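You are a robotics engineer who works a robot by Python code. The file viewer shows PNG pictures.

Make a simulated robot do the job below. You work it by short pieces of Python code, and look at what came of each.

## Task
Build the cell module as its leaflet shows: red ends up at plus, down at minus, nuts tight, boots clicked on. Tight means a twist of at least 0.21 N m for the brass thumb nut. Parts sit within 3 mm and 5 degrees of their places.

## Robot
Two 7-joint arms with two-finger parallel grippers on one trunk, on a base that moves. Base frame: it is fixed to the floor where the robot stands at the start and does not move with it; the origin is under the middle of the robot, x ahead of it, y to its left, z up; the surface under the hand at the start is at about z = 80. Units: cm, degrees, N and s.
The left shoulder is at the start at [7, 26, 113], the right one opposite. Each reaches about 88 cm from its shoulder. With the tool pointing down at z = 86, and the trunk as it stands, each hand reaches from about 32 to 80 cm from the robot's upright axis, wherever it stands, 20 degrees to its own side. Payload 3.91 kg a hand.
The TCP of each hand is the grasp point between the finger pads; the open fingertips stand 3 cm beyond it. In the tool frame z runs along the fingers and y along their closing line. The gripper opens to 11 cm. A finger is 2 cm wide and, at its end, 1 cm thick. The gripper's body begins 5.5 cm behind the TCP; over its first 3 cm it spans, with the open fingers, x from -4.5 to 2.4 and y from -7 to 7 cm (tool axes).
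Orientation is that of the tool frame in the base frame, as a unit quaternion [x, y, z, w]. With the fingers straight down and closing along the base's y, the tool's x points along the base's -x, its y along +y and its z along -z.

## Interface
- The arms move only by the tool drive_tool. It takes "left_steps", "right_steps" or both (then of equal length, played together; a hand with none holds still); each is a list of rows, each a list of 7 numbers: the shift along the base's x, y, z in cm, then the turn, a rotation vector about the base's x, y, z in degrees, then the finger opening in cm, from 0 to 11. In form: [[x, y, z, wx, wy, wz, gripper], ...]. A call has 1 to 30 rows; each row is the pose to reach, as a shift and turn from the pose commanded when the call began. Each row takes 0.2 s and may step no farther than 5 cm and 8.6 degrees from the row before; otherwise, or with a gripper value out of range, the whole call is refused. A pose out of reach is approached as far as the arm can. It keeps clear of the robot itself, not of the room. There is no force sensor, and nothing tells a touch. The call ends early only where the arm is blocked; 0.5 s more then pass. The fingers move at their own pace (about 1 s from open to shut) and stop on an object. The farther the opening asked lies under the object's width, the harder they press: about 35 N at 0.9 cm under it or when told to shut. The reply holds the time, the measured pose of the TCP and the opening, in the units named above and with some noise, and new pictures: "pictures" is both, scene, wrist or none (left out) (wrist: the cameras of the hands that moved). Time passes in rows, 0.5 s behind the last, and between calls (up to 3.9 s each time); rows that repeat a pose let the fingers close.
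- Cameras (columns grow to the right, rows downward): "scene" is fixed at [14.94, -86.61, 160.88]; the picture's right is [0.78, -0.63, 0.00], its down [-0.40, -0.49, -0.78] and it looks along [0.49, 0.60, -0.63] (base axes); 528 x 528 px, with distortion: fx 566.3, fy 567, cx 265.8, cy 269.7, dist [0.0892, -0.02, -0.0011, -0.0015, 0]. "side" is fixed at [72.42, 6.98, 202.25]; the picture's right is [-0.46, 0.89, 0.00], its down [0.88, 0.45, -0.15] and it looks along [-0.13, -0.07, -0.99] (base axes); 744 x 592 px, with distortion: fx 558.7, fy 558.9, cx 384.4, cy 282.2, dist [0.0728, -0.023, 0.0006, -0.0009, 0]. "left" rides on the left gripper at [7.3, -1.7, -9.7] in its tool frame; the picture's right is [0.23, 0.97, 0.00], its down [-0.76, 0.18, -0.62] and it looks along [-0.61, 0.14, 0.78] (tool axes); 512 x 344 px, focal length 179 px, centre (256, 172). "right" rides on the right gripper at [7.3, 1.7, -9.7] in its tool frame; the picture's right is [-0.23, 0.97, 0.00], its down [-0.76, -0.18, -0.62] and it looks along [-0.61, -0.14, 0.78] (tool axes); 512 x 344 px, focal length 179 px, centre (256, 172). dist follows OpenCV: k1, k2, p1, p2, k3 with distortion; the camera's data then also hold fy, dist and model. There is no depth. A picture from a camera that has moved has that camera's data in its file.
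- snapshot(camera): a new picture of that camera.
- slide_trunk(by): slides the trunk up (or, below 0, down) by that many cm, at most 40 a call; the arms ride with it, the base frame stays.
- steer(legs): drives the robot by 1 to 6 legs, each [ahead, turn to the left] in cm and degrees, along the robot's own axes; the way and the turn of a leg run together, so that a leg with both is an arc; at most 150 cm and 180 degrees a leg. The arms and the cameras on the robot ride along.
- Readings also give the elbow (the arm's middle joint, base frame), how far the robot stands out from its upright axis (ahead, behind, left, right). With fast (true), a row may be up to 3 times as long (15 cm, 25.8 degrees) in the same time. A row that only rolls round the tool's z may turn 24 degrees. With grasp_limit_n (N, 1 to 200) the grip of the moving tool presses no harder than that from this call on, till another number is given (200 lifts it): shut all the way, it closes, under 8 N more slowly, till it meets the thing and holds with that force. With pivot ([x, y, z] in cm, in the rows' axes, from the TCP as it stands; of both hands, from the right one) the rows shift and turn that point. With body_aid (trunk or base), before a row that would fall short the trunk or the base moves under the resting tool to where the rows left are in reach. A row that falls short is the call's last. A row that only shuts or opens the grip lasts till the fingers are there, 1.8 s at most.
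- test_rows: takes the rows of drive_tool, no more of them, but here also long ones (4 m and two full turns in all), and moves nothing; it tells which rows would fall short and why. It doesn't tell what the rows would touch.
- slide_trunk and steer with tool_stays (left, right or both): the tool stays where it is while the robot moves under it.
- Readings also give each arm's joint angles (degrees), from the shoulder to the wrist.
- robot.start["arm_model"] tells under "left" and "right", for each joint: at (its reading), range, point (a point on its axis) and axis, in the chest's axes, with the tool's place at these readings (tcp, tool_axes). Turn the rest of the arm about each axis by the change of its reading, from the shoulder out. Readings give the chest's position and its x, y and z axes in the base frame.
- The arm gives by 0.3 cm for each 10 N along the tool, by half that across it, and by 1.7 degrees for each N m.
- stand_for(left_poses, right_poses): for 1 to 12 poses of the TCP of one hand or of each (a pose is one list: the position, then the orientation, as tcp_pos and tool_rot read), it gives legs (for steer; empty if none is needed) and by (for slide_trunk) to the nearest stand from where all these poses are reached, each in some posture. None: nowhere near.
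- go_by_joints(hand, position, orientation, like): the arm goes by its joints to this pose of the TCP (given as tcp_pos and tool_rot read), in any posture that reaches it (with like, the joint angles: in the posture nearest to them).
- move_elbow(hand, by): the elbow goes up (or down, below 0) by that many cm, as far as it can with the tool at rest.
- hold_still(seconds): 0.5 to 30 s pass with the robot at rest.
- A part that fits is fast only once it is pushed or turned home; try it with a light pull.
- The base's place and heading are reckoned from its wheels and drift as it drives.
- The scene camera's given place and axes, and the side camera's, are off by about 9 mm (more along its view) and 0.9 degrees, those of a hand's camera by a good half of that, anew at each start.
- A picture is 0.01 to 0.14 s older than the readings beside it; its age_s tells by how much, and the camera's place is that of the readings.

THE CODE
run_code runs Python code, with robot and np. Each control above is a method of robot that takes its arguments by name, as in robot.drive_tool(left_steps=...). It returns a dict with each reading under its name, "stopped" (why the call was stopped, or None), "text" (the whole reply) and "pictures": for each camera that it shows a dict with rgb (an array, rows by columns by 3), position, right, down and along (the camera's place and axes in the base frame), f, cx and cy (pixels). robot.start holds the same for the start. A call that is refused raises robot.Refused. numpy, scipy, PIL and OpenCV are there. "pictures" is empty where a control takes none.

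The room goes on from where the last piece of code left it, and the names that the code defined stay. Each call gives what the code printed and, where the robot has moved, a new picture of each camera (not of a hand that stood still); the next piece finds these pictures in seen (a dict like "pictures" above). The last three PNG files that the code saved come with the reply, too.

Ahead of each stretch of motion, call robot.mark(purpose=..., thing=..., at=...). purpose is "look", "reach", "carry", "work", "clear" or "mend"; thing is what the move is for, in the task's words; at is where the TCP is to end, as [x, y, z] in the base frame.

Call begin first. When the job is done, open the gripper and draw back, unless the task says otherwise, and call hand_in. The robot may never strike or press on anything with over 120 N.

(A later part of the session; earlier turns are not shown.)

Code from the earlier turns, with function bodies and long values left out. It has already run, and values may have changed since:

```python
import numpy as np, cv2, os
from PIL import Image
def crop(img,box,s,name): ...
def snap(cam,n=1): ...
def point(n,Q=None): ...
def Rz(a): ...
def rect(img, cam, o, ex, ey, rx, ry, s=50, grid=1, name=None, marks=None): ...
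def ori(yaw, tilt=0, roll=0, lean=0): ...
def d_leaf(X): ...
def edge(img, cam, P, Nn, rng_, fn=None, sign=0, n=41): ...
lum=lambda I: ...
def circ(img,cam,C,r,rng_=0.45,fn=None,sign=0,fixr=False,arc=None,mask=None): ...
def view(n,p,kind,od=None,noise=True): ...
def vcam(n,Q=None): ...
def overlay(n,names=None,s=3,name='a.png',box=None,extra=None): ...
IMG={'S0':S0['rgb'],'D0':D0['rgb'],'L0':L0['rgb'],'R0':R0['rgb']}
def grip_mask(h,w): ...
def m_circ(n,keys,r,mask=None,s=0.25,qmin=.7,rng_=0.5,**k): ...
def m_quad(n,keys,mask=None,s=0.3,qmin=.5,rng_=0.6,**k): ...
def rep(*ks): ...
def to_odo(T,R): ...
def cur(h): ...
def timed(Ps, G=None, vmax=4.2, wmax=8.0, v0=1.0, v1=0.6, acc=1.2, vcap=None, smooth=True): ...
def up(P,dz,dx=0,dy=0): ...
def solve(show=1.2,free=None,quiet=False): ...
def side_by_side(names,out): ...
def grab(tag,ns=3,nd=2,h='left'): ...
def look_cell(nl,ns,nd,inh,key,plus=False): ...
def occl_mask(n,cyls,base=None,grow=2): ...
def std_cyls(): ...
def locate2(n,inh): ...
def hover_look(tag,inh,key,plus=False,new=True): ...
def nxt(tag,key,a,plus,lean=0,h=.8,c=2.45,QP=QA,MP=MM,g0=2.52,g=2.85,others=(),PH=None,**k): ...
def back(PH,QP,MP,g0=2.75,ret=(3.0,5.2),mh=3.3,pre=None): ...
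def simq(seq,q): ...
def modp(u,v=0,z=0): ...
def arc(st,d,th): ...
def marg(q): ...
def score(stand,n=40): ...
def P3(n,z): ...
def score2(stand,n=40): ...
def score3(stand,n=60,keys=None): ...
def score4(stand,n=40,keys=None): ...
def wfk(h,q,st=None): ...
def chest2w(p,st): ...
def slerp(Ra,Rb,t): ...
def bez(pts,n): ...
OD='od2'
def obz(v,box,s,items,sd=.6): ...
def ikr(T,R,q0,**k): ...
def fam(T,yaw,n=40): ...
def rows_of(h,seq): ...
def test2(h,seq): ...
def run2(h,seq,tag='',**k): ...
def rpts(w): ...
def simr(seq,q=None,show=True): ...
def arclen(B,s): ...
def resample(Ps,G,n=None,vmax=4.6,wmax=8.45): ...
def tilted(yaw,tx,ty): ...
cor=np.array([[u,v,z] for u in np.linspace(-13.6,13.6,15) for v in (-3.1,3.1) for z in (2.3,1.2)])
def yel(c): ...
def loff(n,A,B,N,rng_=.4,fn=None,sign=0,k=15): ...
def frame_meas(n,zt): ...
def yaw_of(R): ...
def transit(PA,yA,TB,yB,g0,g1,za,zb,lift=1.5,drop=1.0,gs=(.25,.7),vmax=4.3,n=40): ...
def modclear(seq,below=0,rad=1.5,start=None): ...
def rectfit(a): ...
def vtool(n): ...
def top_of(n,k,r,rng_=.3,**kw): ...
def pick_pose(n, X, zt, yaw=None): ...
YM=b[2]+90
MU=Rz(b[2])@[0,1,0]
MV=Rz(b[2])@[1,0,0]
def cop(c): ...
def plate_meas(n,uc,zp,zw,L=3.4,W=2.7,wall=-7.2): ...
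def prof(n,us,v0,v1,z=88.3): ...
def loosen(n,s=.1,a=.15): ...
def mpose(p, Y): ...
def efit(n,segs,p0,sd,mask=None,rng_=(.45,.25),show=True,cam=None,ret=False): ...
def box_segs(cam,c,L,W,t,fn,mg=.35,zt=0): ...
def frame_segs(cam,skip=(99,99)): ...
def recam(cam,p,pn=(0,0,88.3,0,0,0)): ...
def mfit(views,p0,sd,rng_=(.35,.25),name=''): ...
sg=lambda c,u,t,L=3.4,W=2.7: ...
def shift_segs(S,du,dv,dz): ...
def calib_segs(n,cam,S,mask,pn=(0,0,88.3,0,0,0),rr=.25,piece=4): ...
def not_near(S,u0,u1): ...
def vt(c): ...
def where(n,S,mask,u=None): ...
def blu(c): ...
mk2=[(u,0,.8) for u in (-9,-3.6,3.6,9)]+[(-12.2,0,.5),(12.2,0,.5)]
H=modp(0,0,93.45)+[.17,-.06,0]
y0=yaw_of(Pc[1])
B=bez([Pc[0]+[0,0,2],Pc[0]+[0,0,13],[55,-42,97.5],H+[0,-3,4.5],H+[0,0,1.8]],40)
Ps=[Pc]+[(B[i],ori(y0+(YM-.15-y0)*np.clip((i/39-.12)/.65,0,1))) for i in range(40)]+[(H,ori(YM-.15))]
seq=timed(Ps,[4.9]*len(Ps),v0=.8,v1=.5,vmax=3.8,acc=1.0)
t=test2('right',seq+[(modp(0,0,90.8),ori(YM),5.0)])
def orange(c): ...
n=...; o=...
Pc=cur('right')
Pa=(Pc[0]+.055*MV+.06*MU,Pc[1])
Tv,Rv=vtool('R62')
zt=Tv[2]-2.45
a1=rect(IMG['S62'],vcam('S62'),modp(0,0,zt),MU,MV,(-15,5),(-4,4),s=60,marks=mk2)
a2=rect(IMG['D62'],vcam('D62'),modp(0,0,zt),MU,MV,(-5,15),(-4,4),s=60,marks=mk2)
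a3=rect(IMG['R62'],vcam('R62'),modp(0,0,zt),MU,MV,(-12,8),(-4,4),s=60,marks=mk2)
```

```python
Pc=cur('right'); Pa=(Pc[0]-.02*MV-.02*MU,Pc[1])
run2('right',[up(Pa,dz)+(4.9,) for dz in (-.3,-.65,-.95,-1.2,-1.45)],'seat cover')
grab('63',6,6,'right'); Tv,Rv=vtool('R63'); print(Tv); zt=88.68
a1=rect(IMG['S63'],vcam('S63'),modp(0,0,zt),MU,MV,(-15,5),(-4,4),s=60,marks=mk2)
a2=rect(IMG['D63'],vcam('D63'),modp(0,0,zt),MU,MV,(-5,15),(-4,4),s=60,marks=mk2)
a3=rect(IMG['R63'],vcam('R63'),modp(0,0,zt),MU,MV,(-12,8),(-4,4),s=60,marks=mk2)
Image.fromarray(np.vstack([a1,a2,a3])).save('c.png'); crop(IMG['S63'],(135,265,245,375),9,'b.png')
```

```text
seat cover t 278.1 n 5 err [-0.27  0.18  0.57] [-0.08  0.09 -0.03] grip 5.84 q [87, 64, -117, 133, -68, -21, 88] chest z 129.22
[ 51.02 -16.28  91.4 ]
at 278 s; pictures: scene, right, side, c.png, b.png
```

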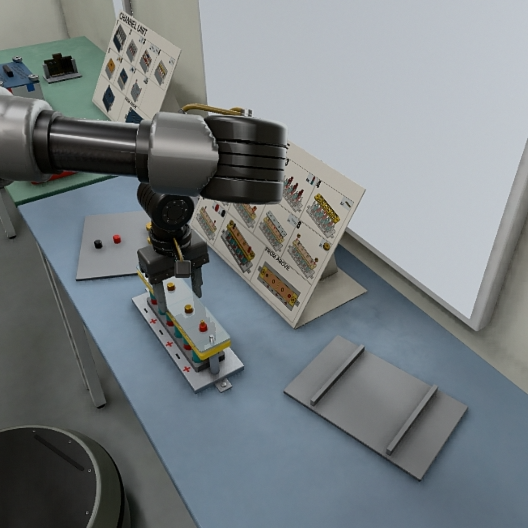

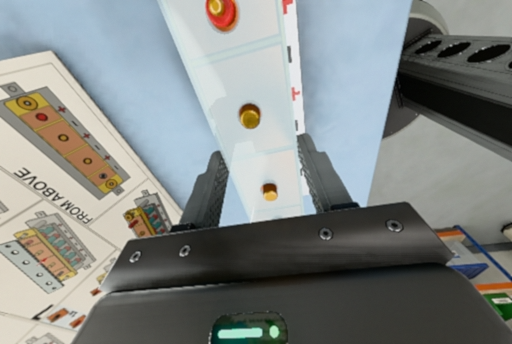

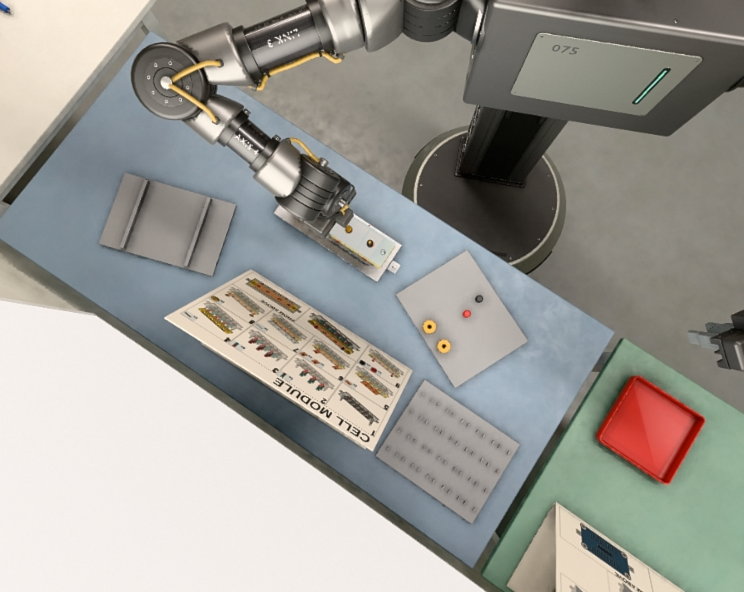

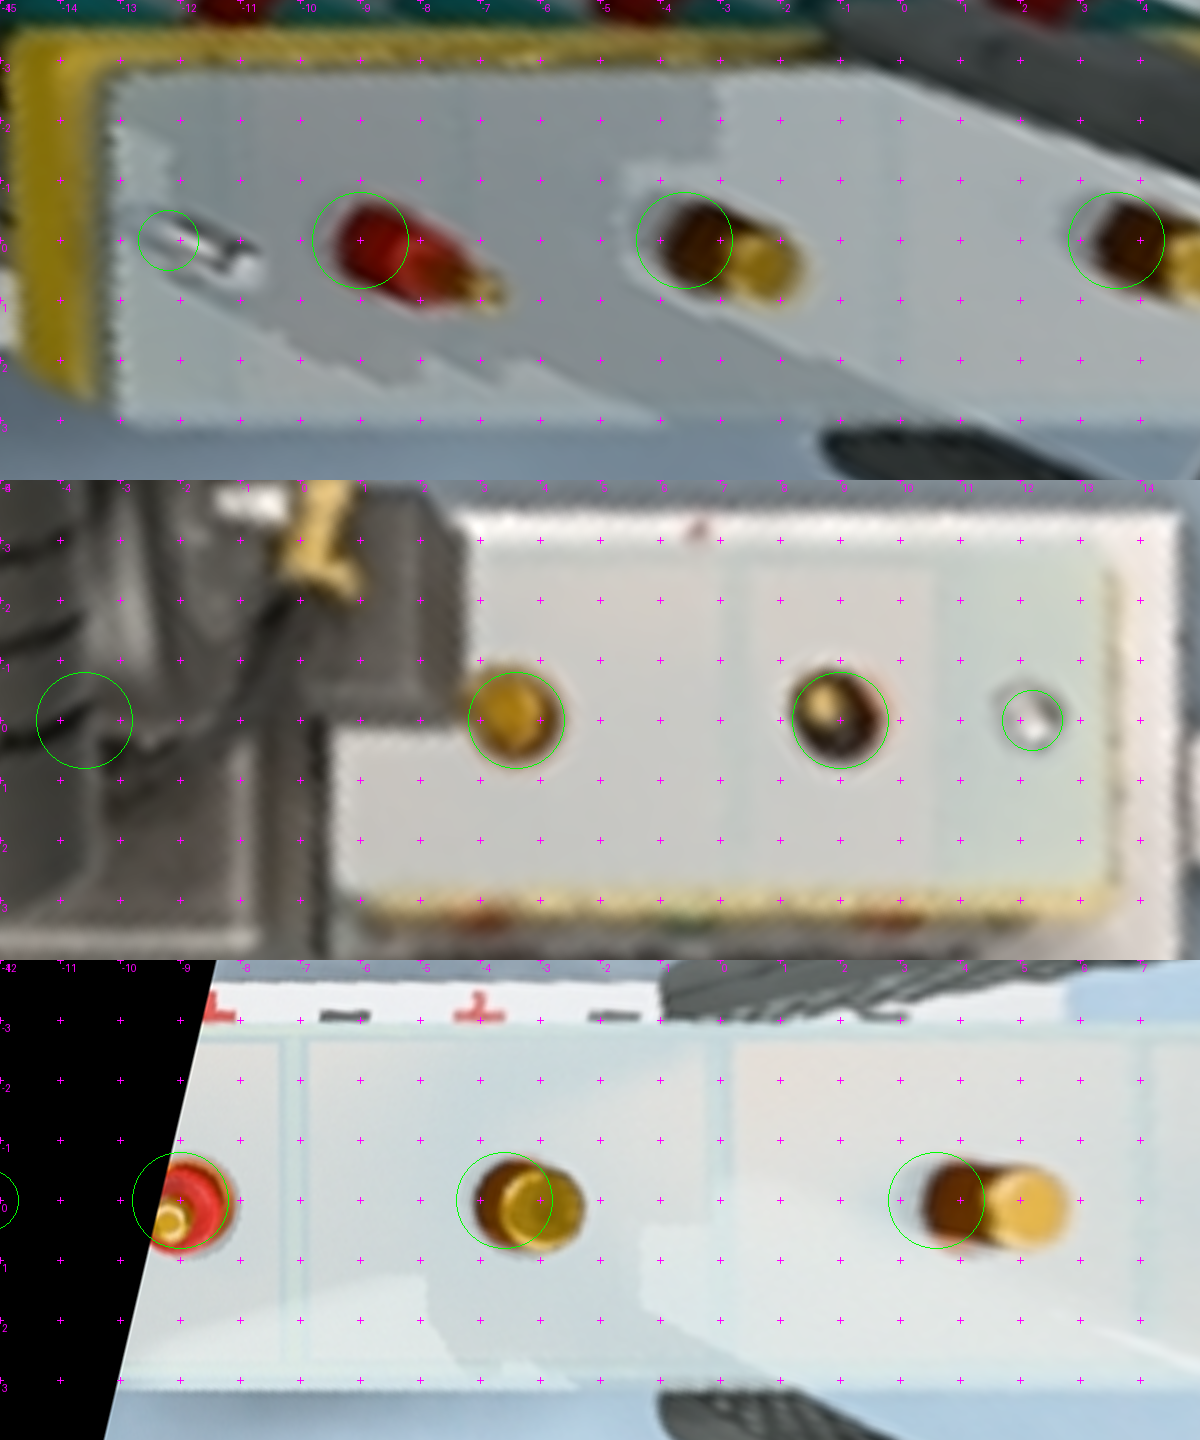

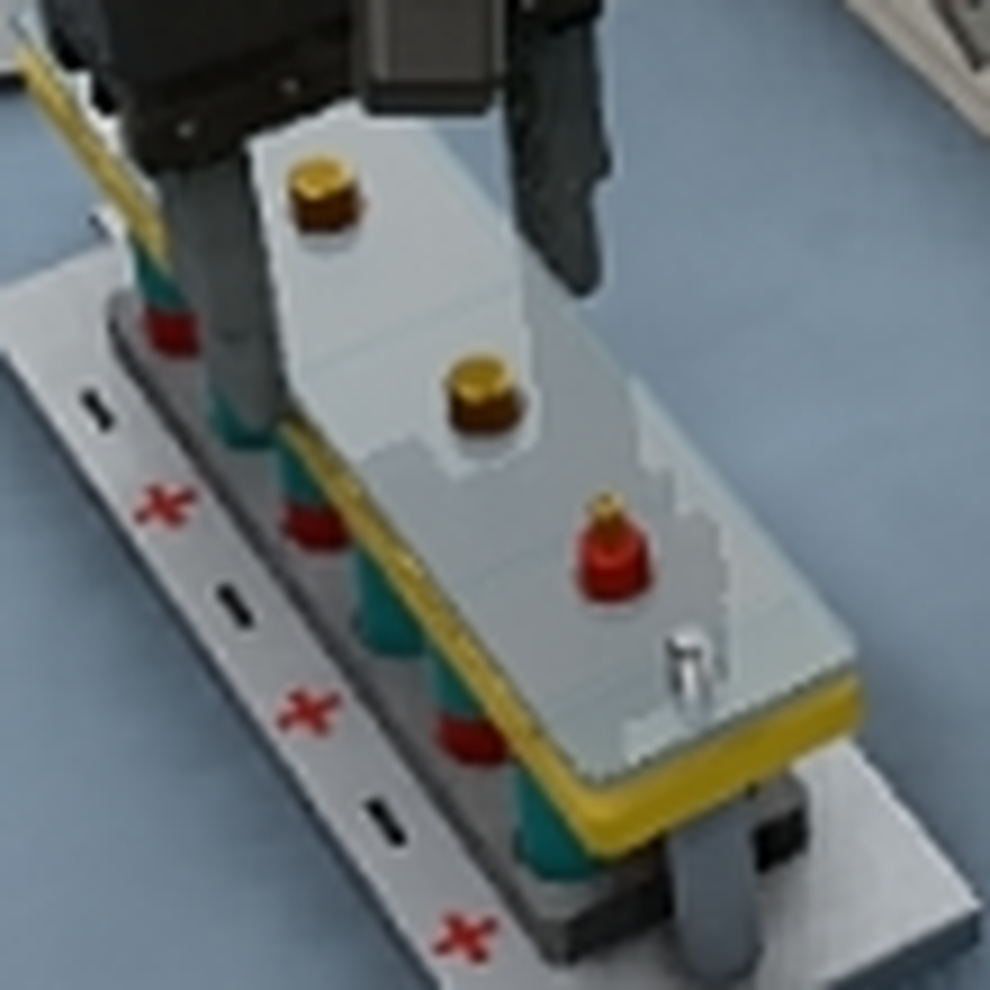

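```python
Pa=up(cur('right'),.45)
robot.mark(purpose='clear',thing='clear cover',at=[float(x) for x in to_odo(*Pa)[0]])
run2('right',[Pa+(4.9,),Pa+(7.0,)],'open cover')
grab('64',8,6,'right'); zt=88.68
a1=rect(IMG['S64'],vcam('S64'),modp(0,0,zt),MU,MV,(-15,5),(-4,4),s=60,marks=mk2)
a2=rect(IMG['D64'],vcam('D64'),modp(0,0,zt),MU,MV,(-5,15),(-4,4),s=60,marks=mk2)
a3=rect(IMG['R64'],vcam('R64'),modp(0,0,zt),MU,MV,(-12,8),(-4,4),s=60,marks=mk2)
Image.fromarray(np.vstack([a1,a2,a3])).save('c.png'); crop(IMG['S64'],(135,265,245,375),9,'b.png')
crop(IMG['R40g'],(180,165,230,215),14,'z0.png'); crop(IMG['R50g'],(420,0,510,80),9,'z1.png'); crop(IMG['L33'],(350,105,390,145),18,'z2.png'); side_by_side(['z0.png','z1.png','z2.png'],'a.png')
```

```text
open cover t 278.9 n 2 err [-0.24  0.16  0.09] [-0.15  0.17 -0.03] grip 6.95 q [87, 64, -117, 133, -68, -21, 88] chest z 129.34
at 279 s; pictures: scene, right, side, c.png, b.png
```

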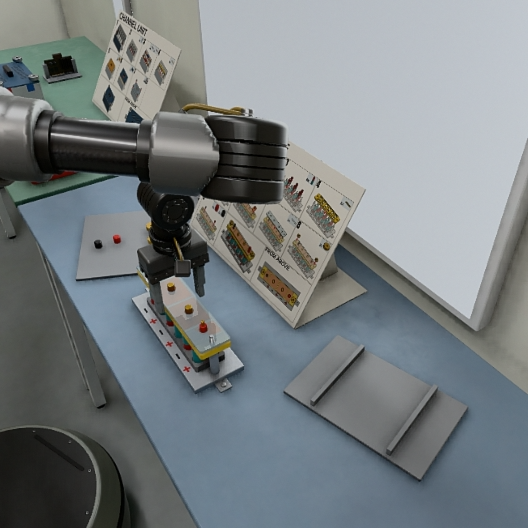

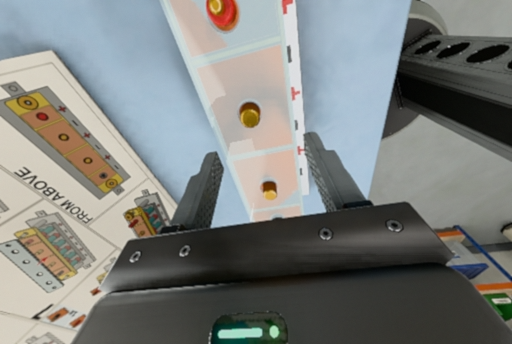

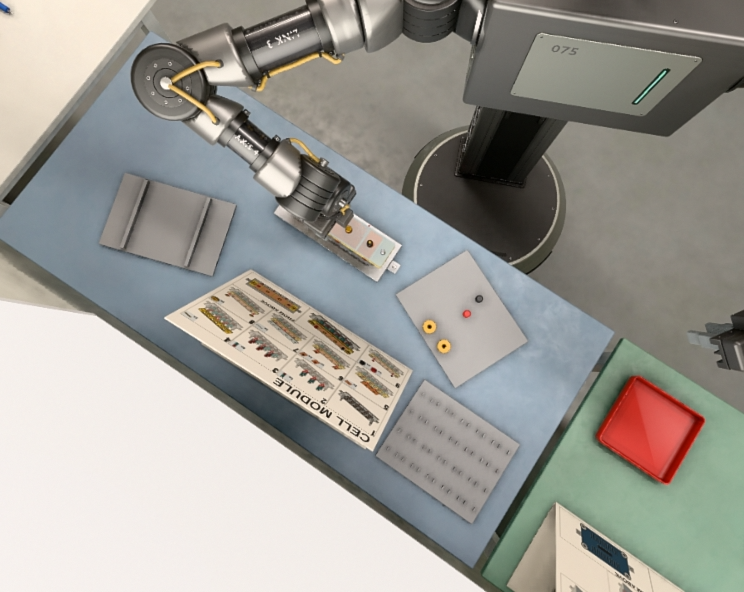

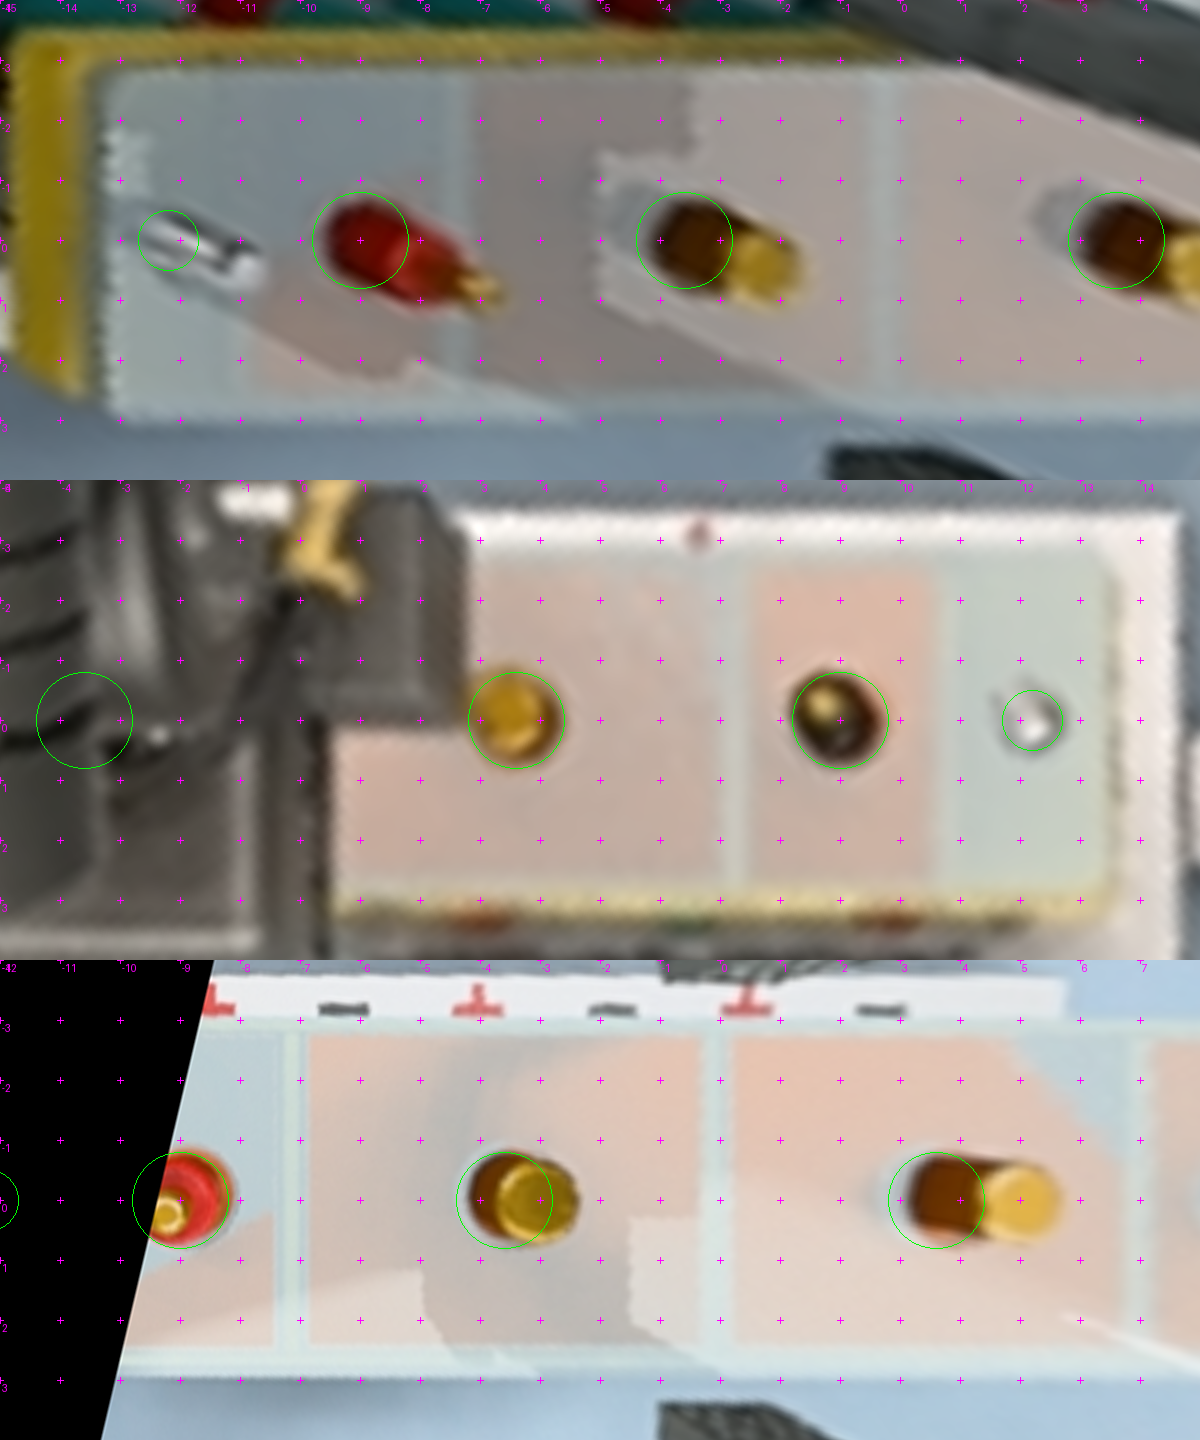

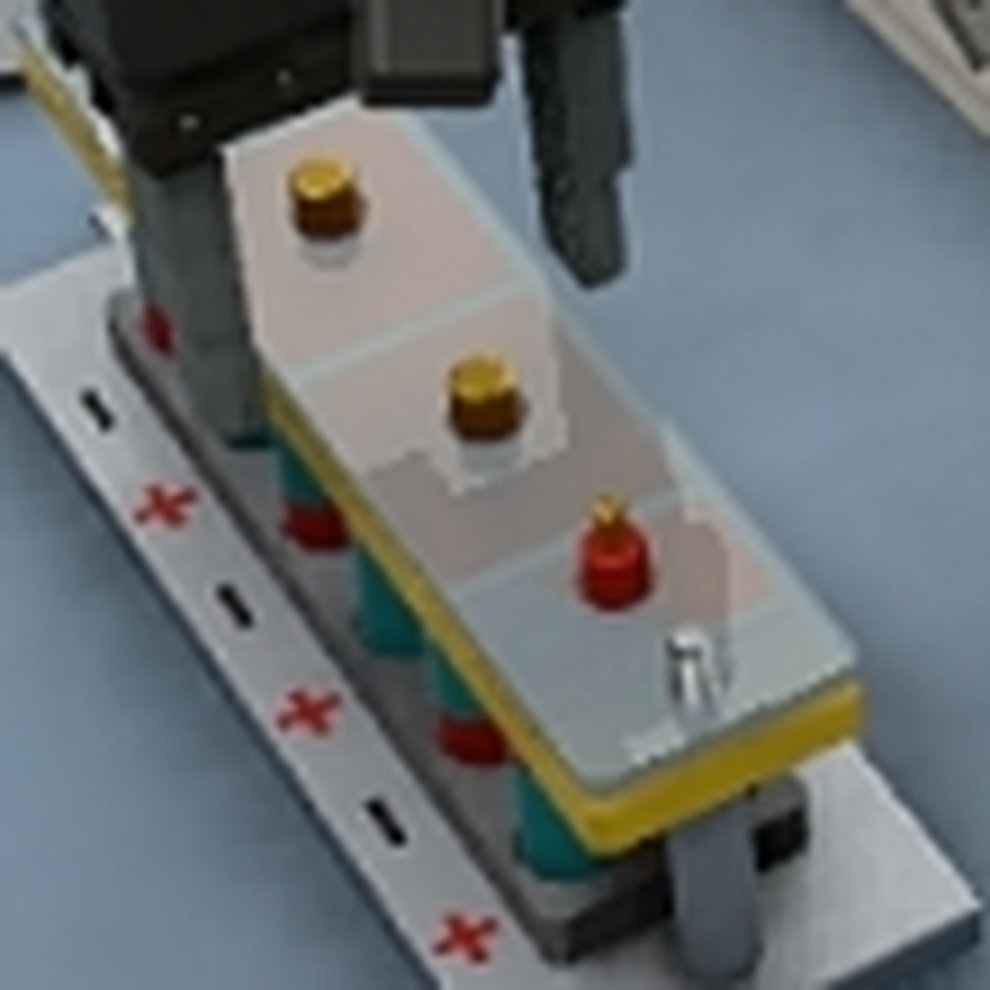

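```python
Pa=cur('right'); yN=180; HN=np.r_[point('nutA')[:2],86.0]+[.08,-.08,0]
s2=transit(Pa,yaw_of(Pa[1])%360,HN,yN,7.0,3.9,99,95,lift=3.2,gs=(.25,.8))
print(len(s2)); modclear(s2,rad=4.5,start=Pa); simr(s2); t=test2('right',s2+[(HN-[0,0,2],ori(yN),3.8)]); print(t); assert 'every row' in t
print(np.round([np.r_[s[0],s[2],yaw_of(s[1])%360] for s in s2],1))
robot.mark(purpose='reach',thing='first brass thumb nut',at=[float(x) for x in to_odo(HN-[0,0,1.9],ori(yN))[0]])
run2('right',s2,'to nut A')
grab('65',12,8,'right'); loosen('R65')
overlay('R65',['nutA','nutB','bootR','bootK','tr0','tr1','tr2','tr3'],s=2.6,name='a.png'); crop(IMG['S65'],(130,250,260,400),7,'b.png')
crop(IMG['R40g'],(180,165,230,215),10,'z0.png'); crop(IMG['R50g'],(420,0,510,80),6,'z1.png'); crop(IMG['L33'],(350,105,390,145),12,'z2.png'); side_by_side(['z0.png','z1.png','z2.png'],'c.png')
```

```text
16
clear [0.2 2.  4.4 5.1 4.3 4.1 3.7 3.2 3.1 3.6 4.6 6.1 7.8 5.9 3.5 2.2]
q end [  83.   17. -115.   92.  -63.   -7.    2.] min [  83.   17. -117.   92.  -75.  -19.    2.] max [  96.   66. -110.  138.  -63.   -5.   92.] err 0.00 hand-leaf 8.2 arm-leaf 18.1 wb 26.4
every row is in reach
[[ 51.2 -16.4  92.8   7.   83.9]
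 [ 51.2 -16.2  95.5   7.   83.9]
 [ 51.9 -14.3  97.1   7.   90.9]
 [ 52.8 -11.8  97.5   7.   99.1]
 [ 53.7  -9.3  97.5   7.  107.3]
 [ 54.6  -6.7  97.3   6.5 115.6]
 [ 55.4  -4.2  96.9   6.1 123.8]
 [ 56.3  -1.7  96.5   5.7 132. ]
 [ 57.2   0.7  95.9   5.3 140.2]
 [ 58.    3.2  95.2   4.9 148.4]
 [ 58.8   5.6  94.4   4.4 156.6]
 [ 59.6   7.9  93.3   4.  164.8]
 [ 60.3   9.9  91.7   3.9 173. ]
 [ 60.8  11.1  89.7   3.9 180. ]
 [ 60.9  11.5  87.3   3.9 180. ]
 [ 60.9  11.5  86.    3.9 180. ]]
to nut A t 282.6 n 16 err [-0.27  0.07  0.06] [ 0.    0.   -0.42] grip 3.95 q [85, 16, -120, 92, -59, -6, 4] chest z 129.34
at 283 s; pictures: scene, right, side, a.png, b.png, c.png
```

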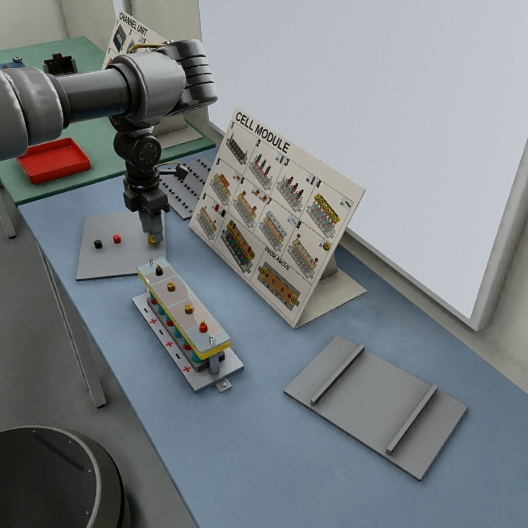

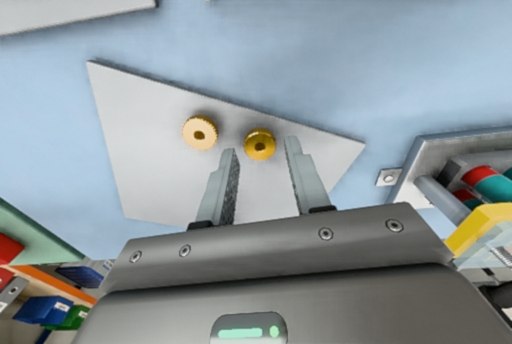

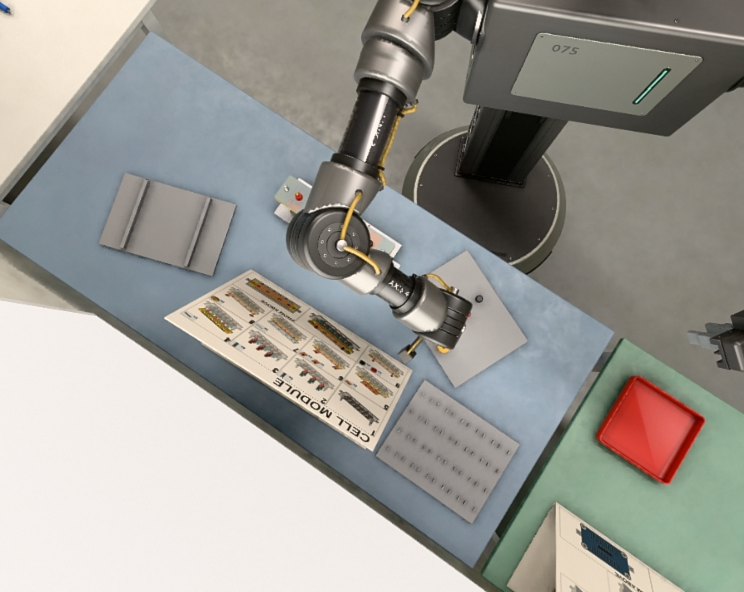

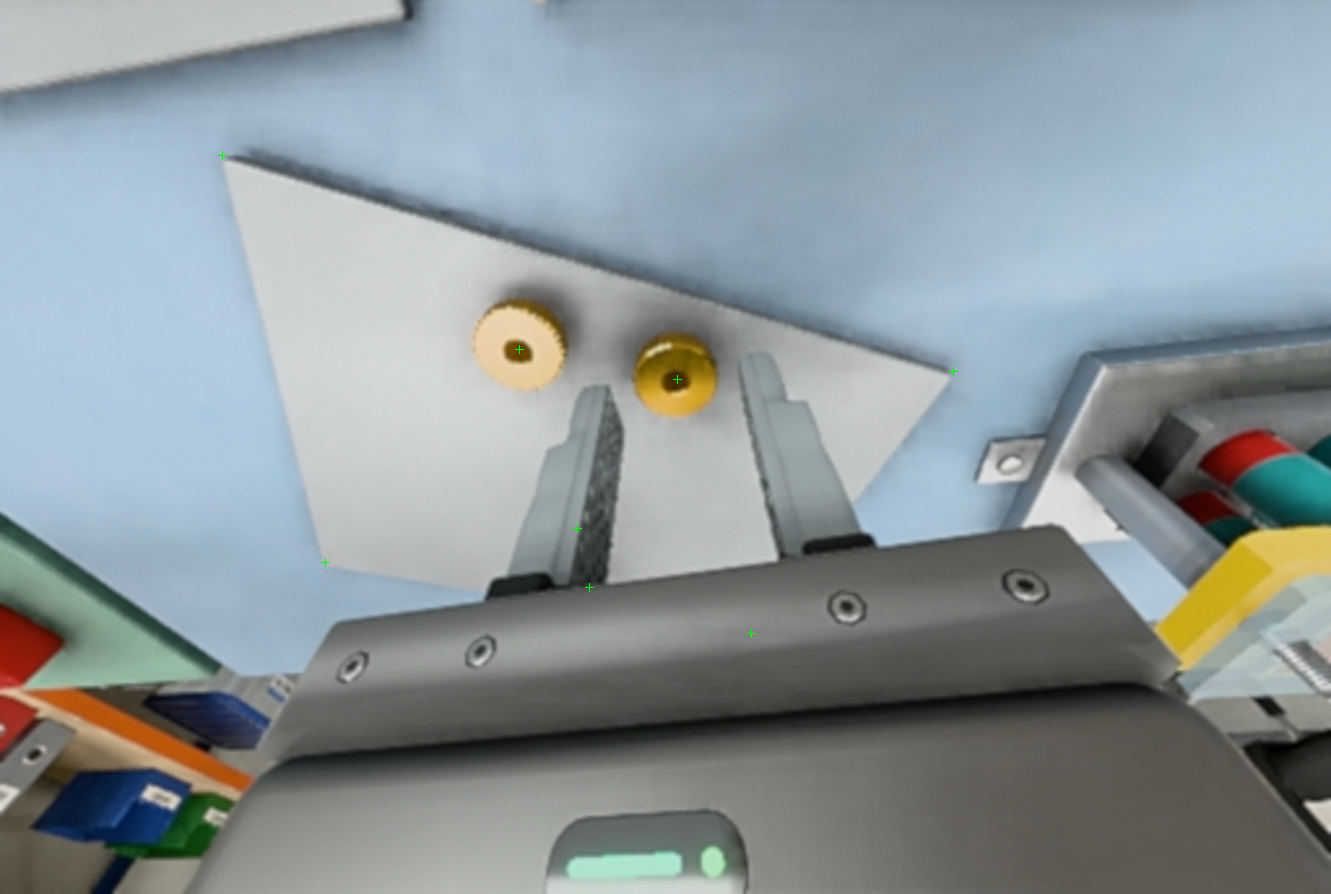

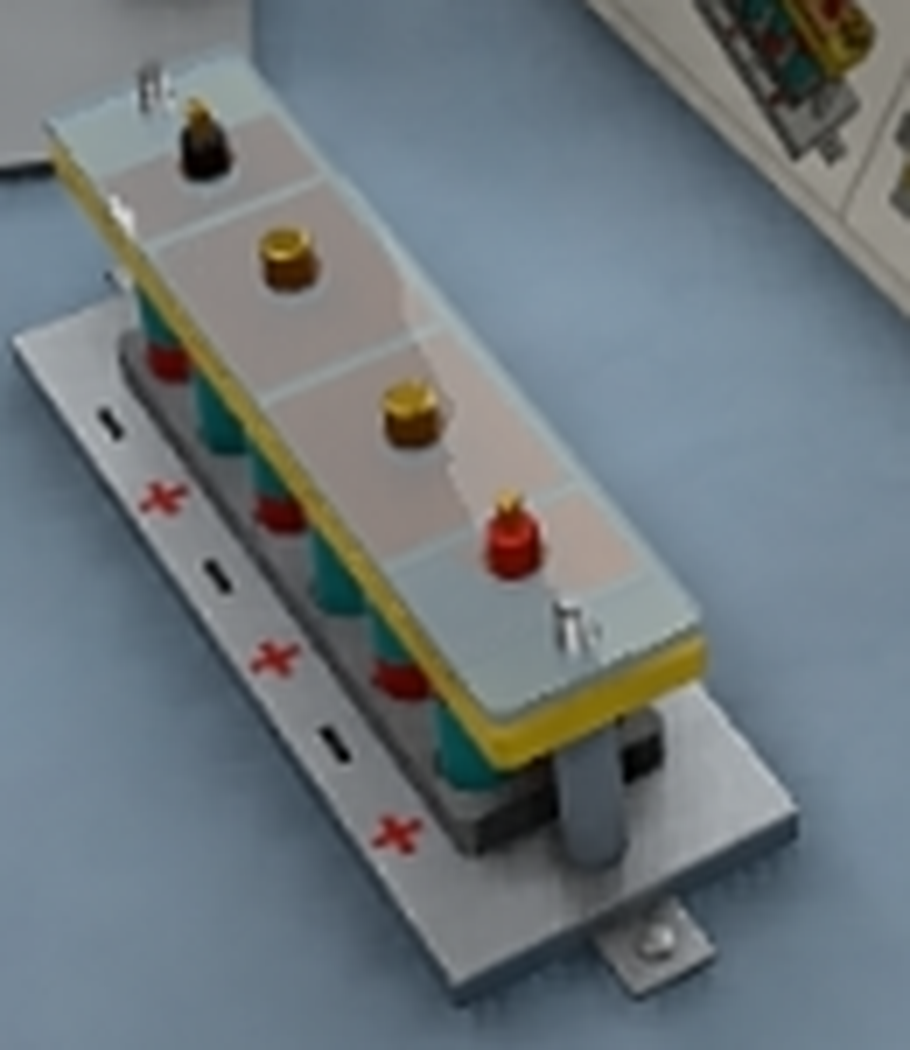

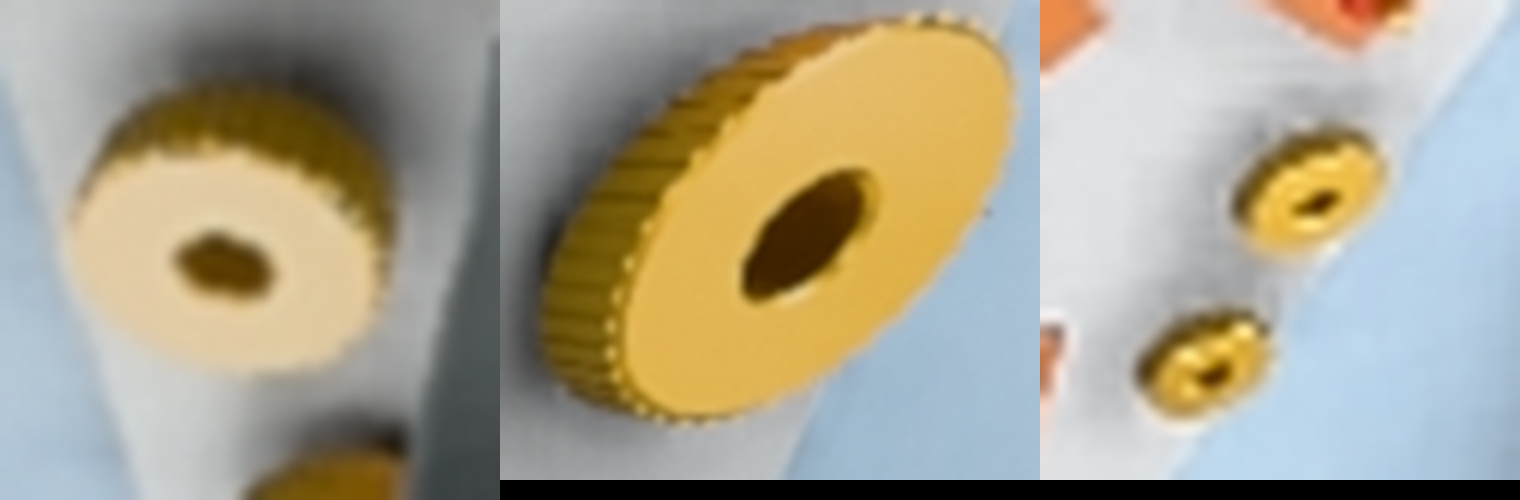

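```python
gm=grip_mask('right',3.95)
print(m_quad('R65',['tr%d'%i for i in range(4)],mask=gm,rng_=.5,s=.5)); print(m_circ('R65',['nutA','nutB'],.44,rng_=.25))
obz('R65',(0,0),2.6,{'tr1':(950,372),'tr2':(223,157),'tr3':(326,563)},.7)
solve(quiet=True); rep('v_R65','znut','od2'); print(vtool('R65')[0],point('nutA'),point('nutB'))
for n,k in (('R65','nutB'),('R55','nutB'),('R47','nutB'),('R65','nutA'),('R50','nutA')):
    c=vcam(n); d=point(k)-c['position']; a=np.degrees(np.arctan2(d[1],d[0]))
    o=circ(IMG[n],c,point(k),1.45,rng_=.3,fn=yel,sign=-1,arc=(a-80,a+80)); print(n,k,np.round(o[0]-point(k),2),np.round(o[1:],2))
# thickness of the knurled disc: near silhouette
for n,k in (('R65','nutB'),('R50','nutA'),('R40','nutA')):
    c=vcam(n); d=(c['position']-point(k))*[1,1,0]; hd=np.linalg.norm(d); d/=hd
    P=np.array([point(k)+1.45*d+[0,0,-1.0]]); o=edge(IMG[n],c,P,np.array([[0,0,-1.]]),.9,fn=yel,sign=-1); print(n,'thick',1.0+o[0])
rect(IMG['R65'],vcam('R65'),modp(12.2,0,0),Rz(0)@np.cross([0,0,1],(vcam('R65')['position']-modp(12.2,0,89))*[1,1,0]/np.linalg.norm((vcam('R65')['position']-modp(12.2,0,89))[:2])),[0,0,-1],(-2,2),(-91.5,-86),s=150,grid=.5,name='a.png')
crop(IMG['R65'],(462,215,512,285),12,'b.png')
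```

```text
['tr2']
[('nutA', np.float64(0.45)), ('nutB', np.float64(0.43))]
v_R65 [ 0.05 -0.04 -0.05  0.   -0.04  0.  ] [0.05 0.05 0.06 0.13 0.12 0.11]
znut [82.2] [0.06]
od2 [0.11 0.57 0.15] [0.04 0.04 0.05]
[60.79 11.57 86.  ] [60.83 11.61 82.2 ] [63.08 16.25 82.2 ]
R65 nutB [ 0.01 -0.01  0.  ] [1.43 1.  ]
R55 nutB [-0.03 -0.03  0.  ] [1.4 1. ]
R47 nutB [0.04 0.05 0.  ] [1.34 0.57]
R65 nutA [-0.03  0.01  0.  ] [1.33 1.  ]
R50 nutA [-0.02  0.03  0.  ] [1.39 1.  ]
R65 thick [0.74]
R50 thick [0.78]
R40 thick [0.74]
at 283 s; pictures: a.png, b.png
```

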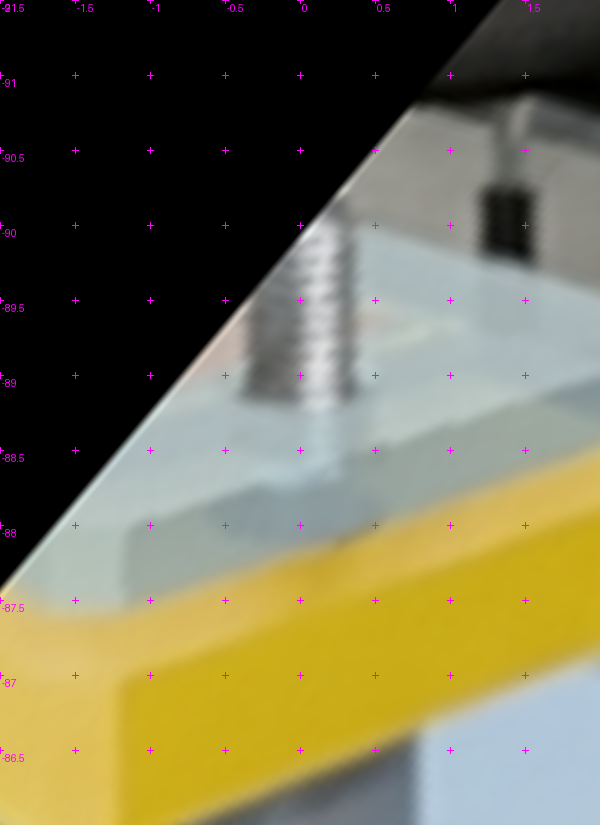

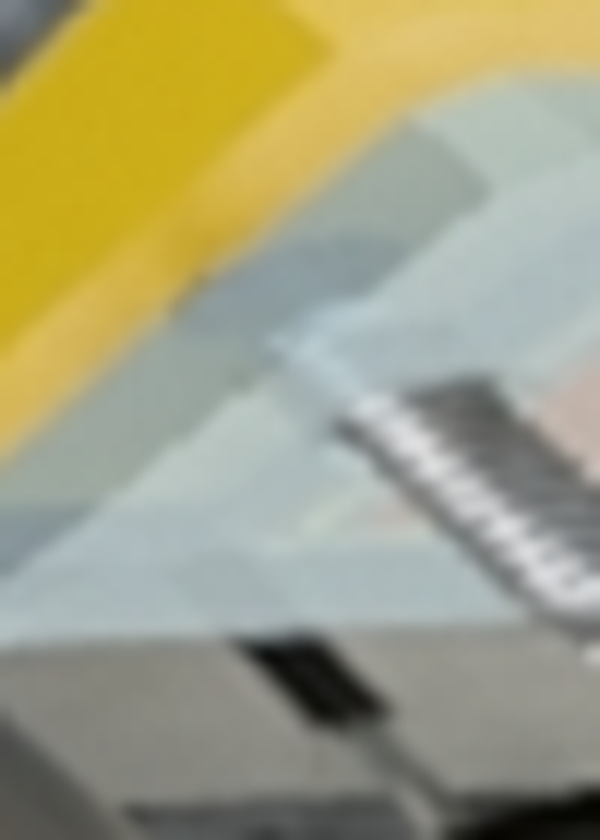

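```python
c=vcam('R65'); o=circ(IMG['R65'],c,point('nutA'),1.4,rng_=.25,fn=yel,sign=-1,fixr=True,arc=(100,260)); print(o[0])
PG=pick_pose('R65',(point('nutA')+o[0])/2,81.47)
run2('right',[up(PG,.7)+(3.8,),PG+(3.7,),PG+(0,)],'grip nut A',grasp_limit_n=22)
view('R66',snap('right',6),'right',OD); crop(IMG['R66'],(205,110,315,200),10,'a.png')
def nut_in_hand(n,z0=2.2):
    c=vcam('Rt'); 
    # tool frame: z down along fingers; mirror z so circ works in a horizontal plane
    o=circ(IMG[n],c,np.array([0,0,z0]),.44,rng_=.25,fn=lum,sign=1); print(n,'hole in tool frame',np.round(o[0],3),np.round(o[1:],2)); return o[0]
nut_in_hand('R66')
```

```text
[60.88 11.63 82.2 ]
correction [ 0.07  0.05 -1.61]
grip nut A t 284.4 n 3 err [-0.2   0.03  0.11] [-0.   -0.11 -0.19] grip 2.55 q [84, 15, -120, 90, -58, -6, 2] chest z 129.33
R66 hole in tool frame [-0.04  0.05  2.2 ] [0.44 0.81]
at 284 s; pictures: scene, right, side, a.png
```

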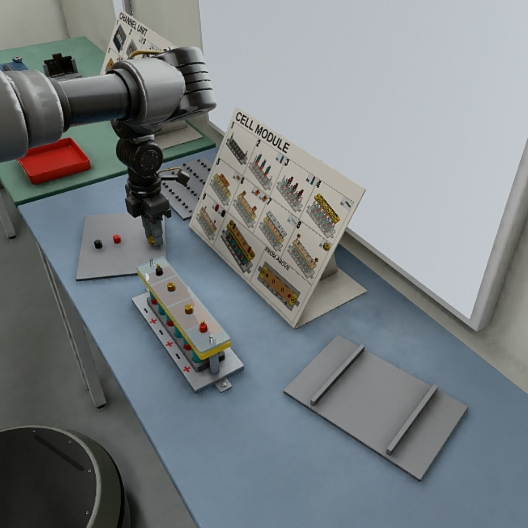

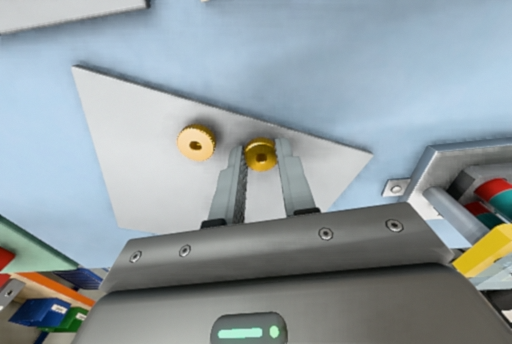

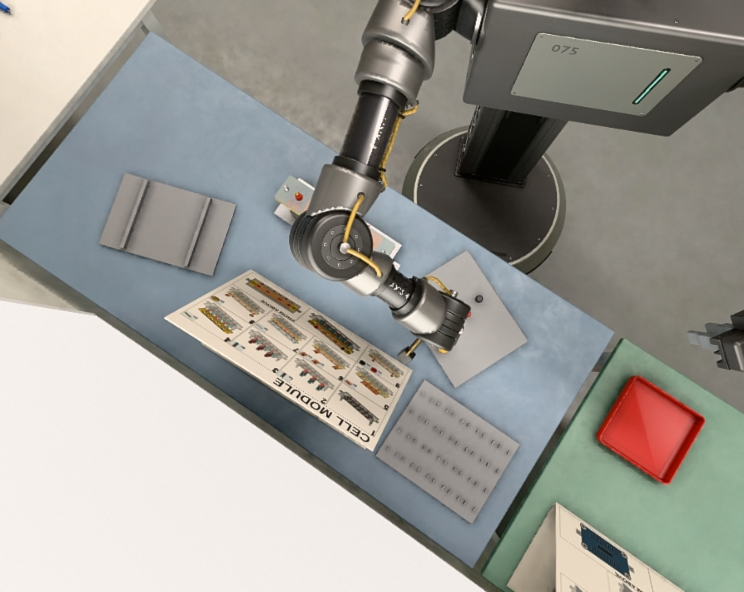

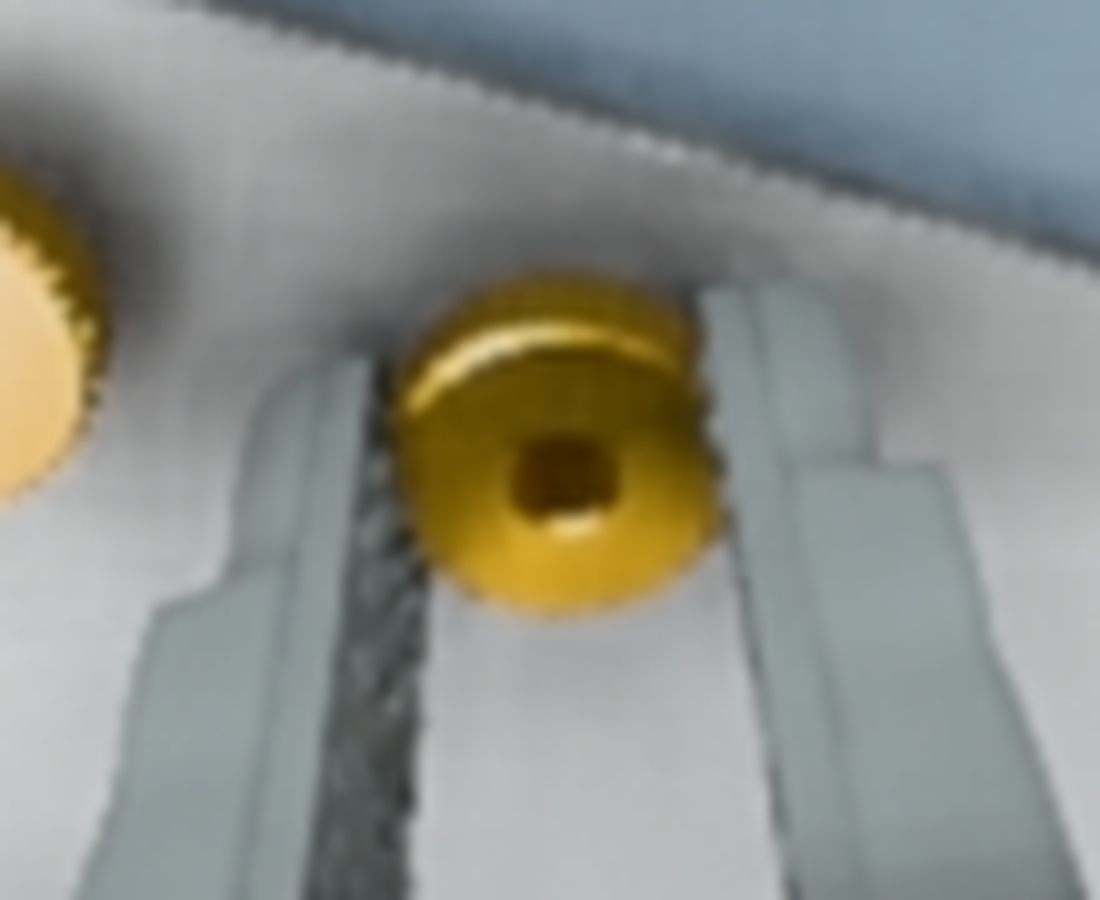

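```python
Pc=cur('right'); H=modp(-12.2,0,94.35)+[.08,-.1,0]; yP=300
s2=transit(Pc,yaw_of(Pc[1])%360,H,yP,0,0,98,98.5,lift=2.0,drop=1.0)
print(len(s2)); modclear(s2,below=1.6,rad=2.5); simr(s2); t=test2('right',s2+[(H-[0,0,2.5],ori(yP),0)]+[(H-[0,0,2.5],ori(yP-60*k),0) for k in range(1,6)]); print(t); print(np.round([np.r_[s[0],yaw_of(s[1])%360] for s in s2],1))
assert 'every row' in t
robot.mark(purpose='carry',thing='first brass thumb nut',at=[float(x) for x in to_odo(H-[0,0,.8],ori(YM))[0]])
run2('right',s2,'carry nut A')
grab('67',12,12,'right'); print(vtool('R67')[0]); nut_in_hand('R67')
crop(IMG['R67'],(150,0,370,220),5.5,'a.png'); crop(IMG['S67'],(170,290,250,380),11,'b.png'); crop(IMG['D67'],(255,160,335,230),12,'c.png')
```

```text
19
clear [-0.7  1.1  3.8  6.2  8.2  6.   4.4  3.6  3.   3.   3.5  4.8  4.9  4.9  4.8  3.3  2.2  0.8  0. ]
q end [ 115.   89. -137.  130.  -73.  -14. -154.] min [  85.   16. -137.   92.  -76.  -14. -154.] max [ 118.   90. -119.  136.  -59.   -2.    4.] err 0.00 hand-leaf 8.1 arm-leaf 18.0 wb 26.2
every row is in reach
[[ 61.   11.6  85.9 180. ]
 [ 61.   11.4  88.6 181. ]
 [ 60.7  10.6  91.1 188.4]
 [ 60.2   8.8  93.4 196.6]
 [ 59.6   6.5  94.9 204.8]
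 [ 58.8   3.8  95.9 213. ]
 [ 58.1   1.1  96.6 221.2]
 [ 57.3  -1.6  97.1 229.4]
 [ 56.5  -4.4  97.5 237.6]
 [ 55.8  -7.2  97.7 245.8]
 [ 55.  -10.   97.9 254. ]
 [ 54.2 -12.8  98.  262.2]
 [ 53.4 -15.6  98.  270.4]
 [ 52.6 -18.4  97.9 278.6]
 [ 51.9 -21.2  97.8 286.8]
 [ 51.1 -23.9  97.5 295. ]
 [ 50.3 -26.6  97.  300. ]
 [ 49.8 -28.5  95.6 300. ]
 [ 49.8 -28.6  94.3 300. ]]
carry nut A t 288.6 n 19 err [-0.08  0.09  0.2 ] [-0.1   0.06 -0.27] grip 2.55 q [108, 90, -128, 131, -74, -13, -153] chest z 128.88
[ 49.7  -28.49  94.59]
R67 hole in tool frame [-0.    0.06  2.2 ] [0.42 0.85]
at 289 s; pictures: scene, right, side, a.png, b.png, c.png
```

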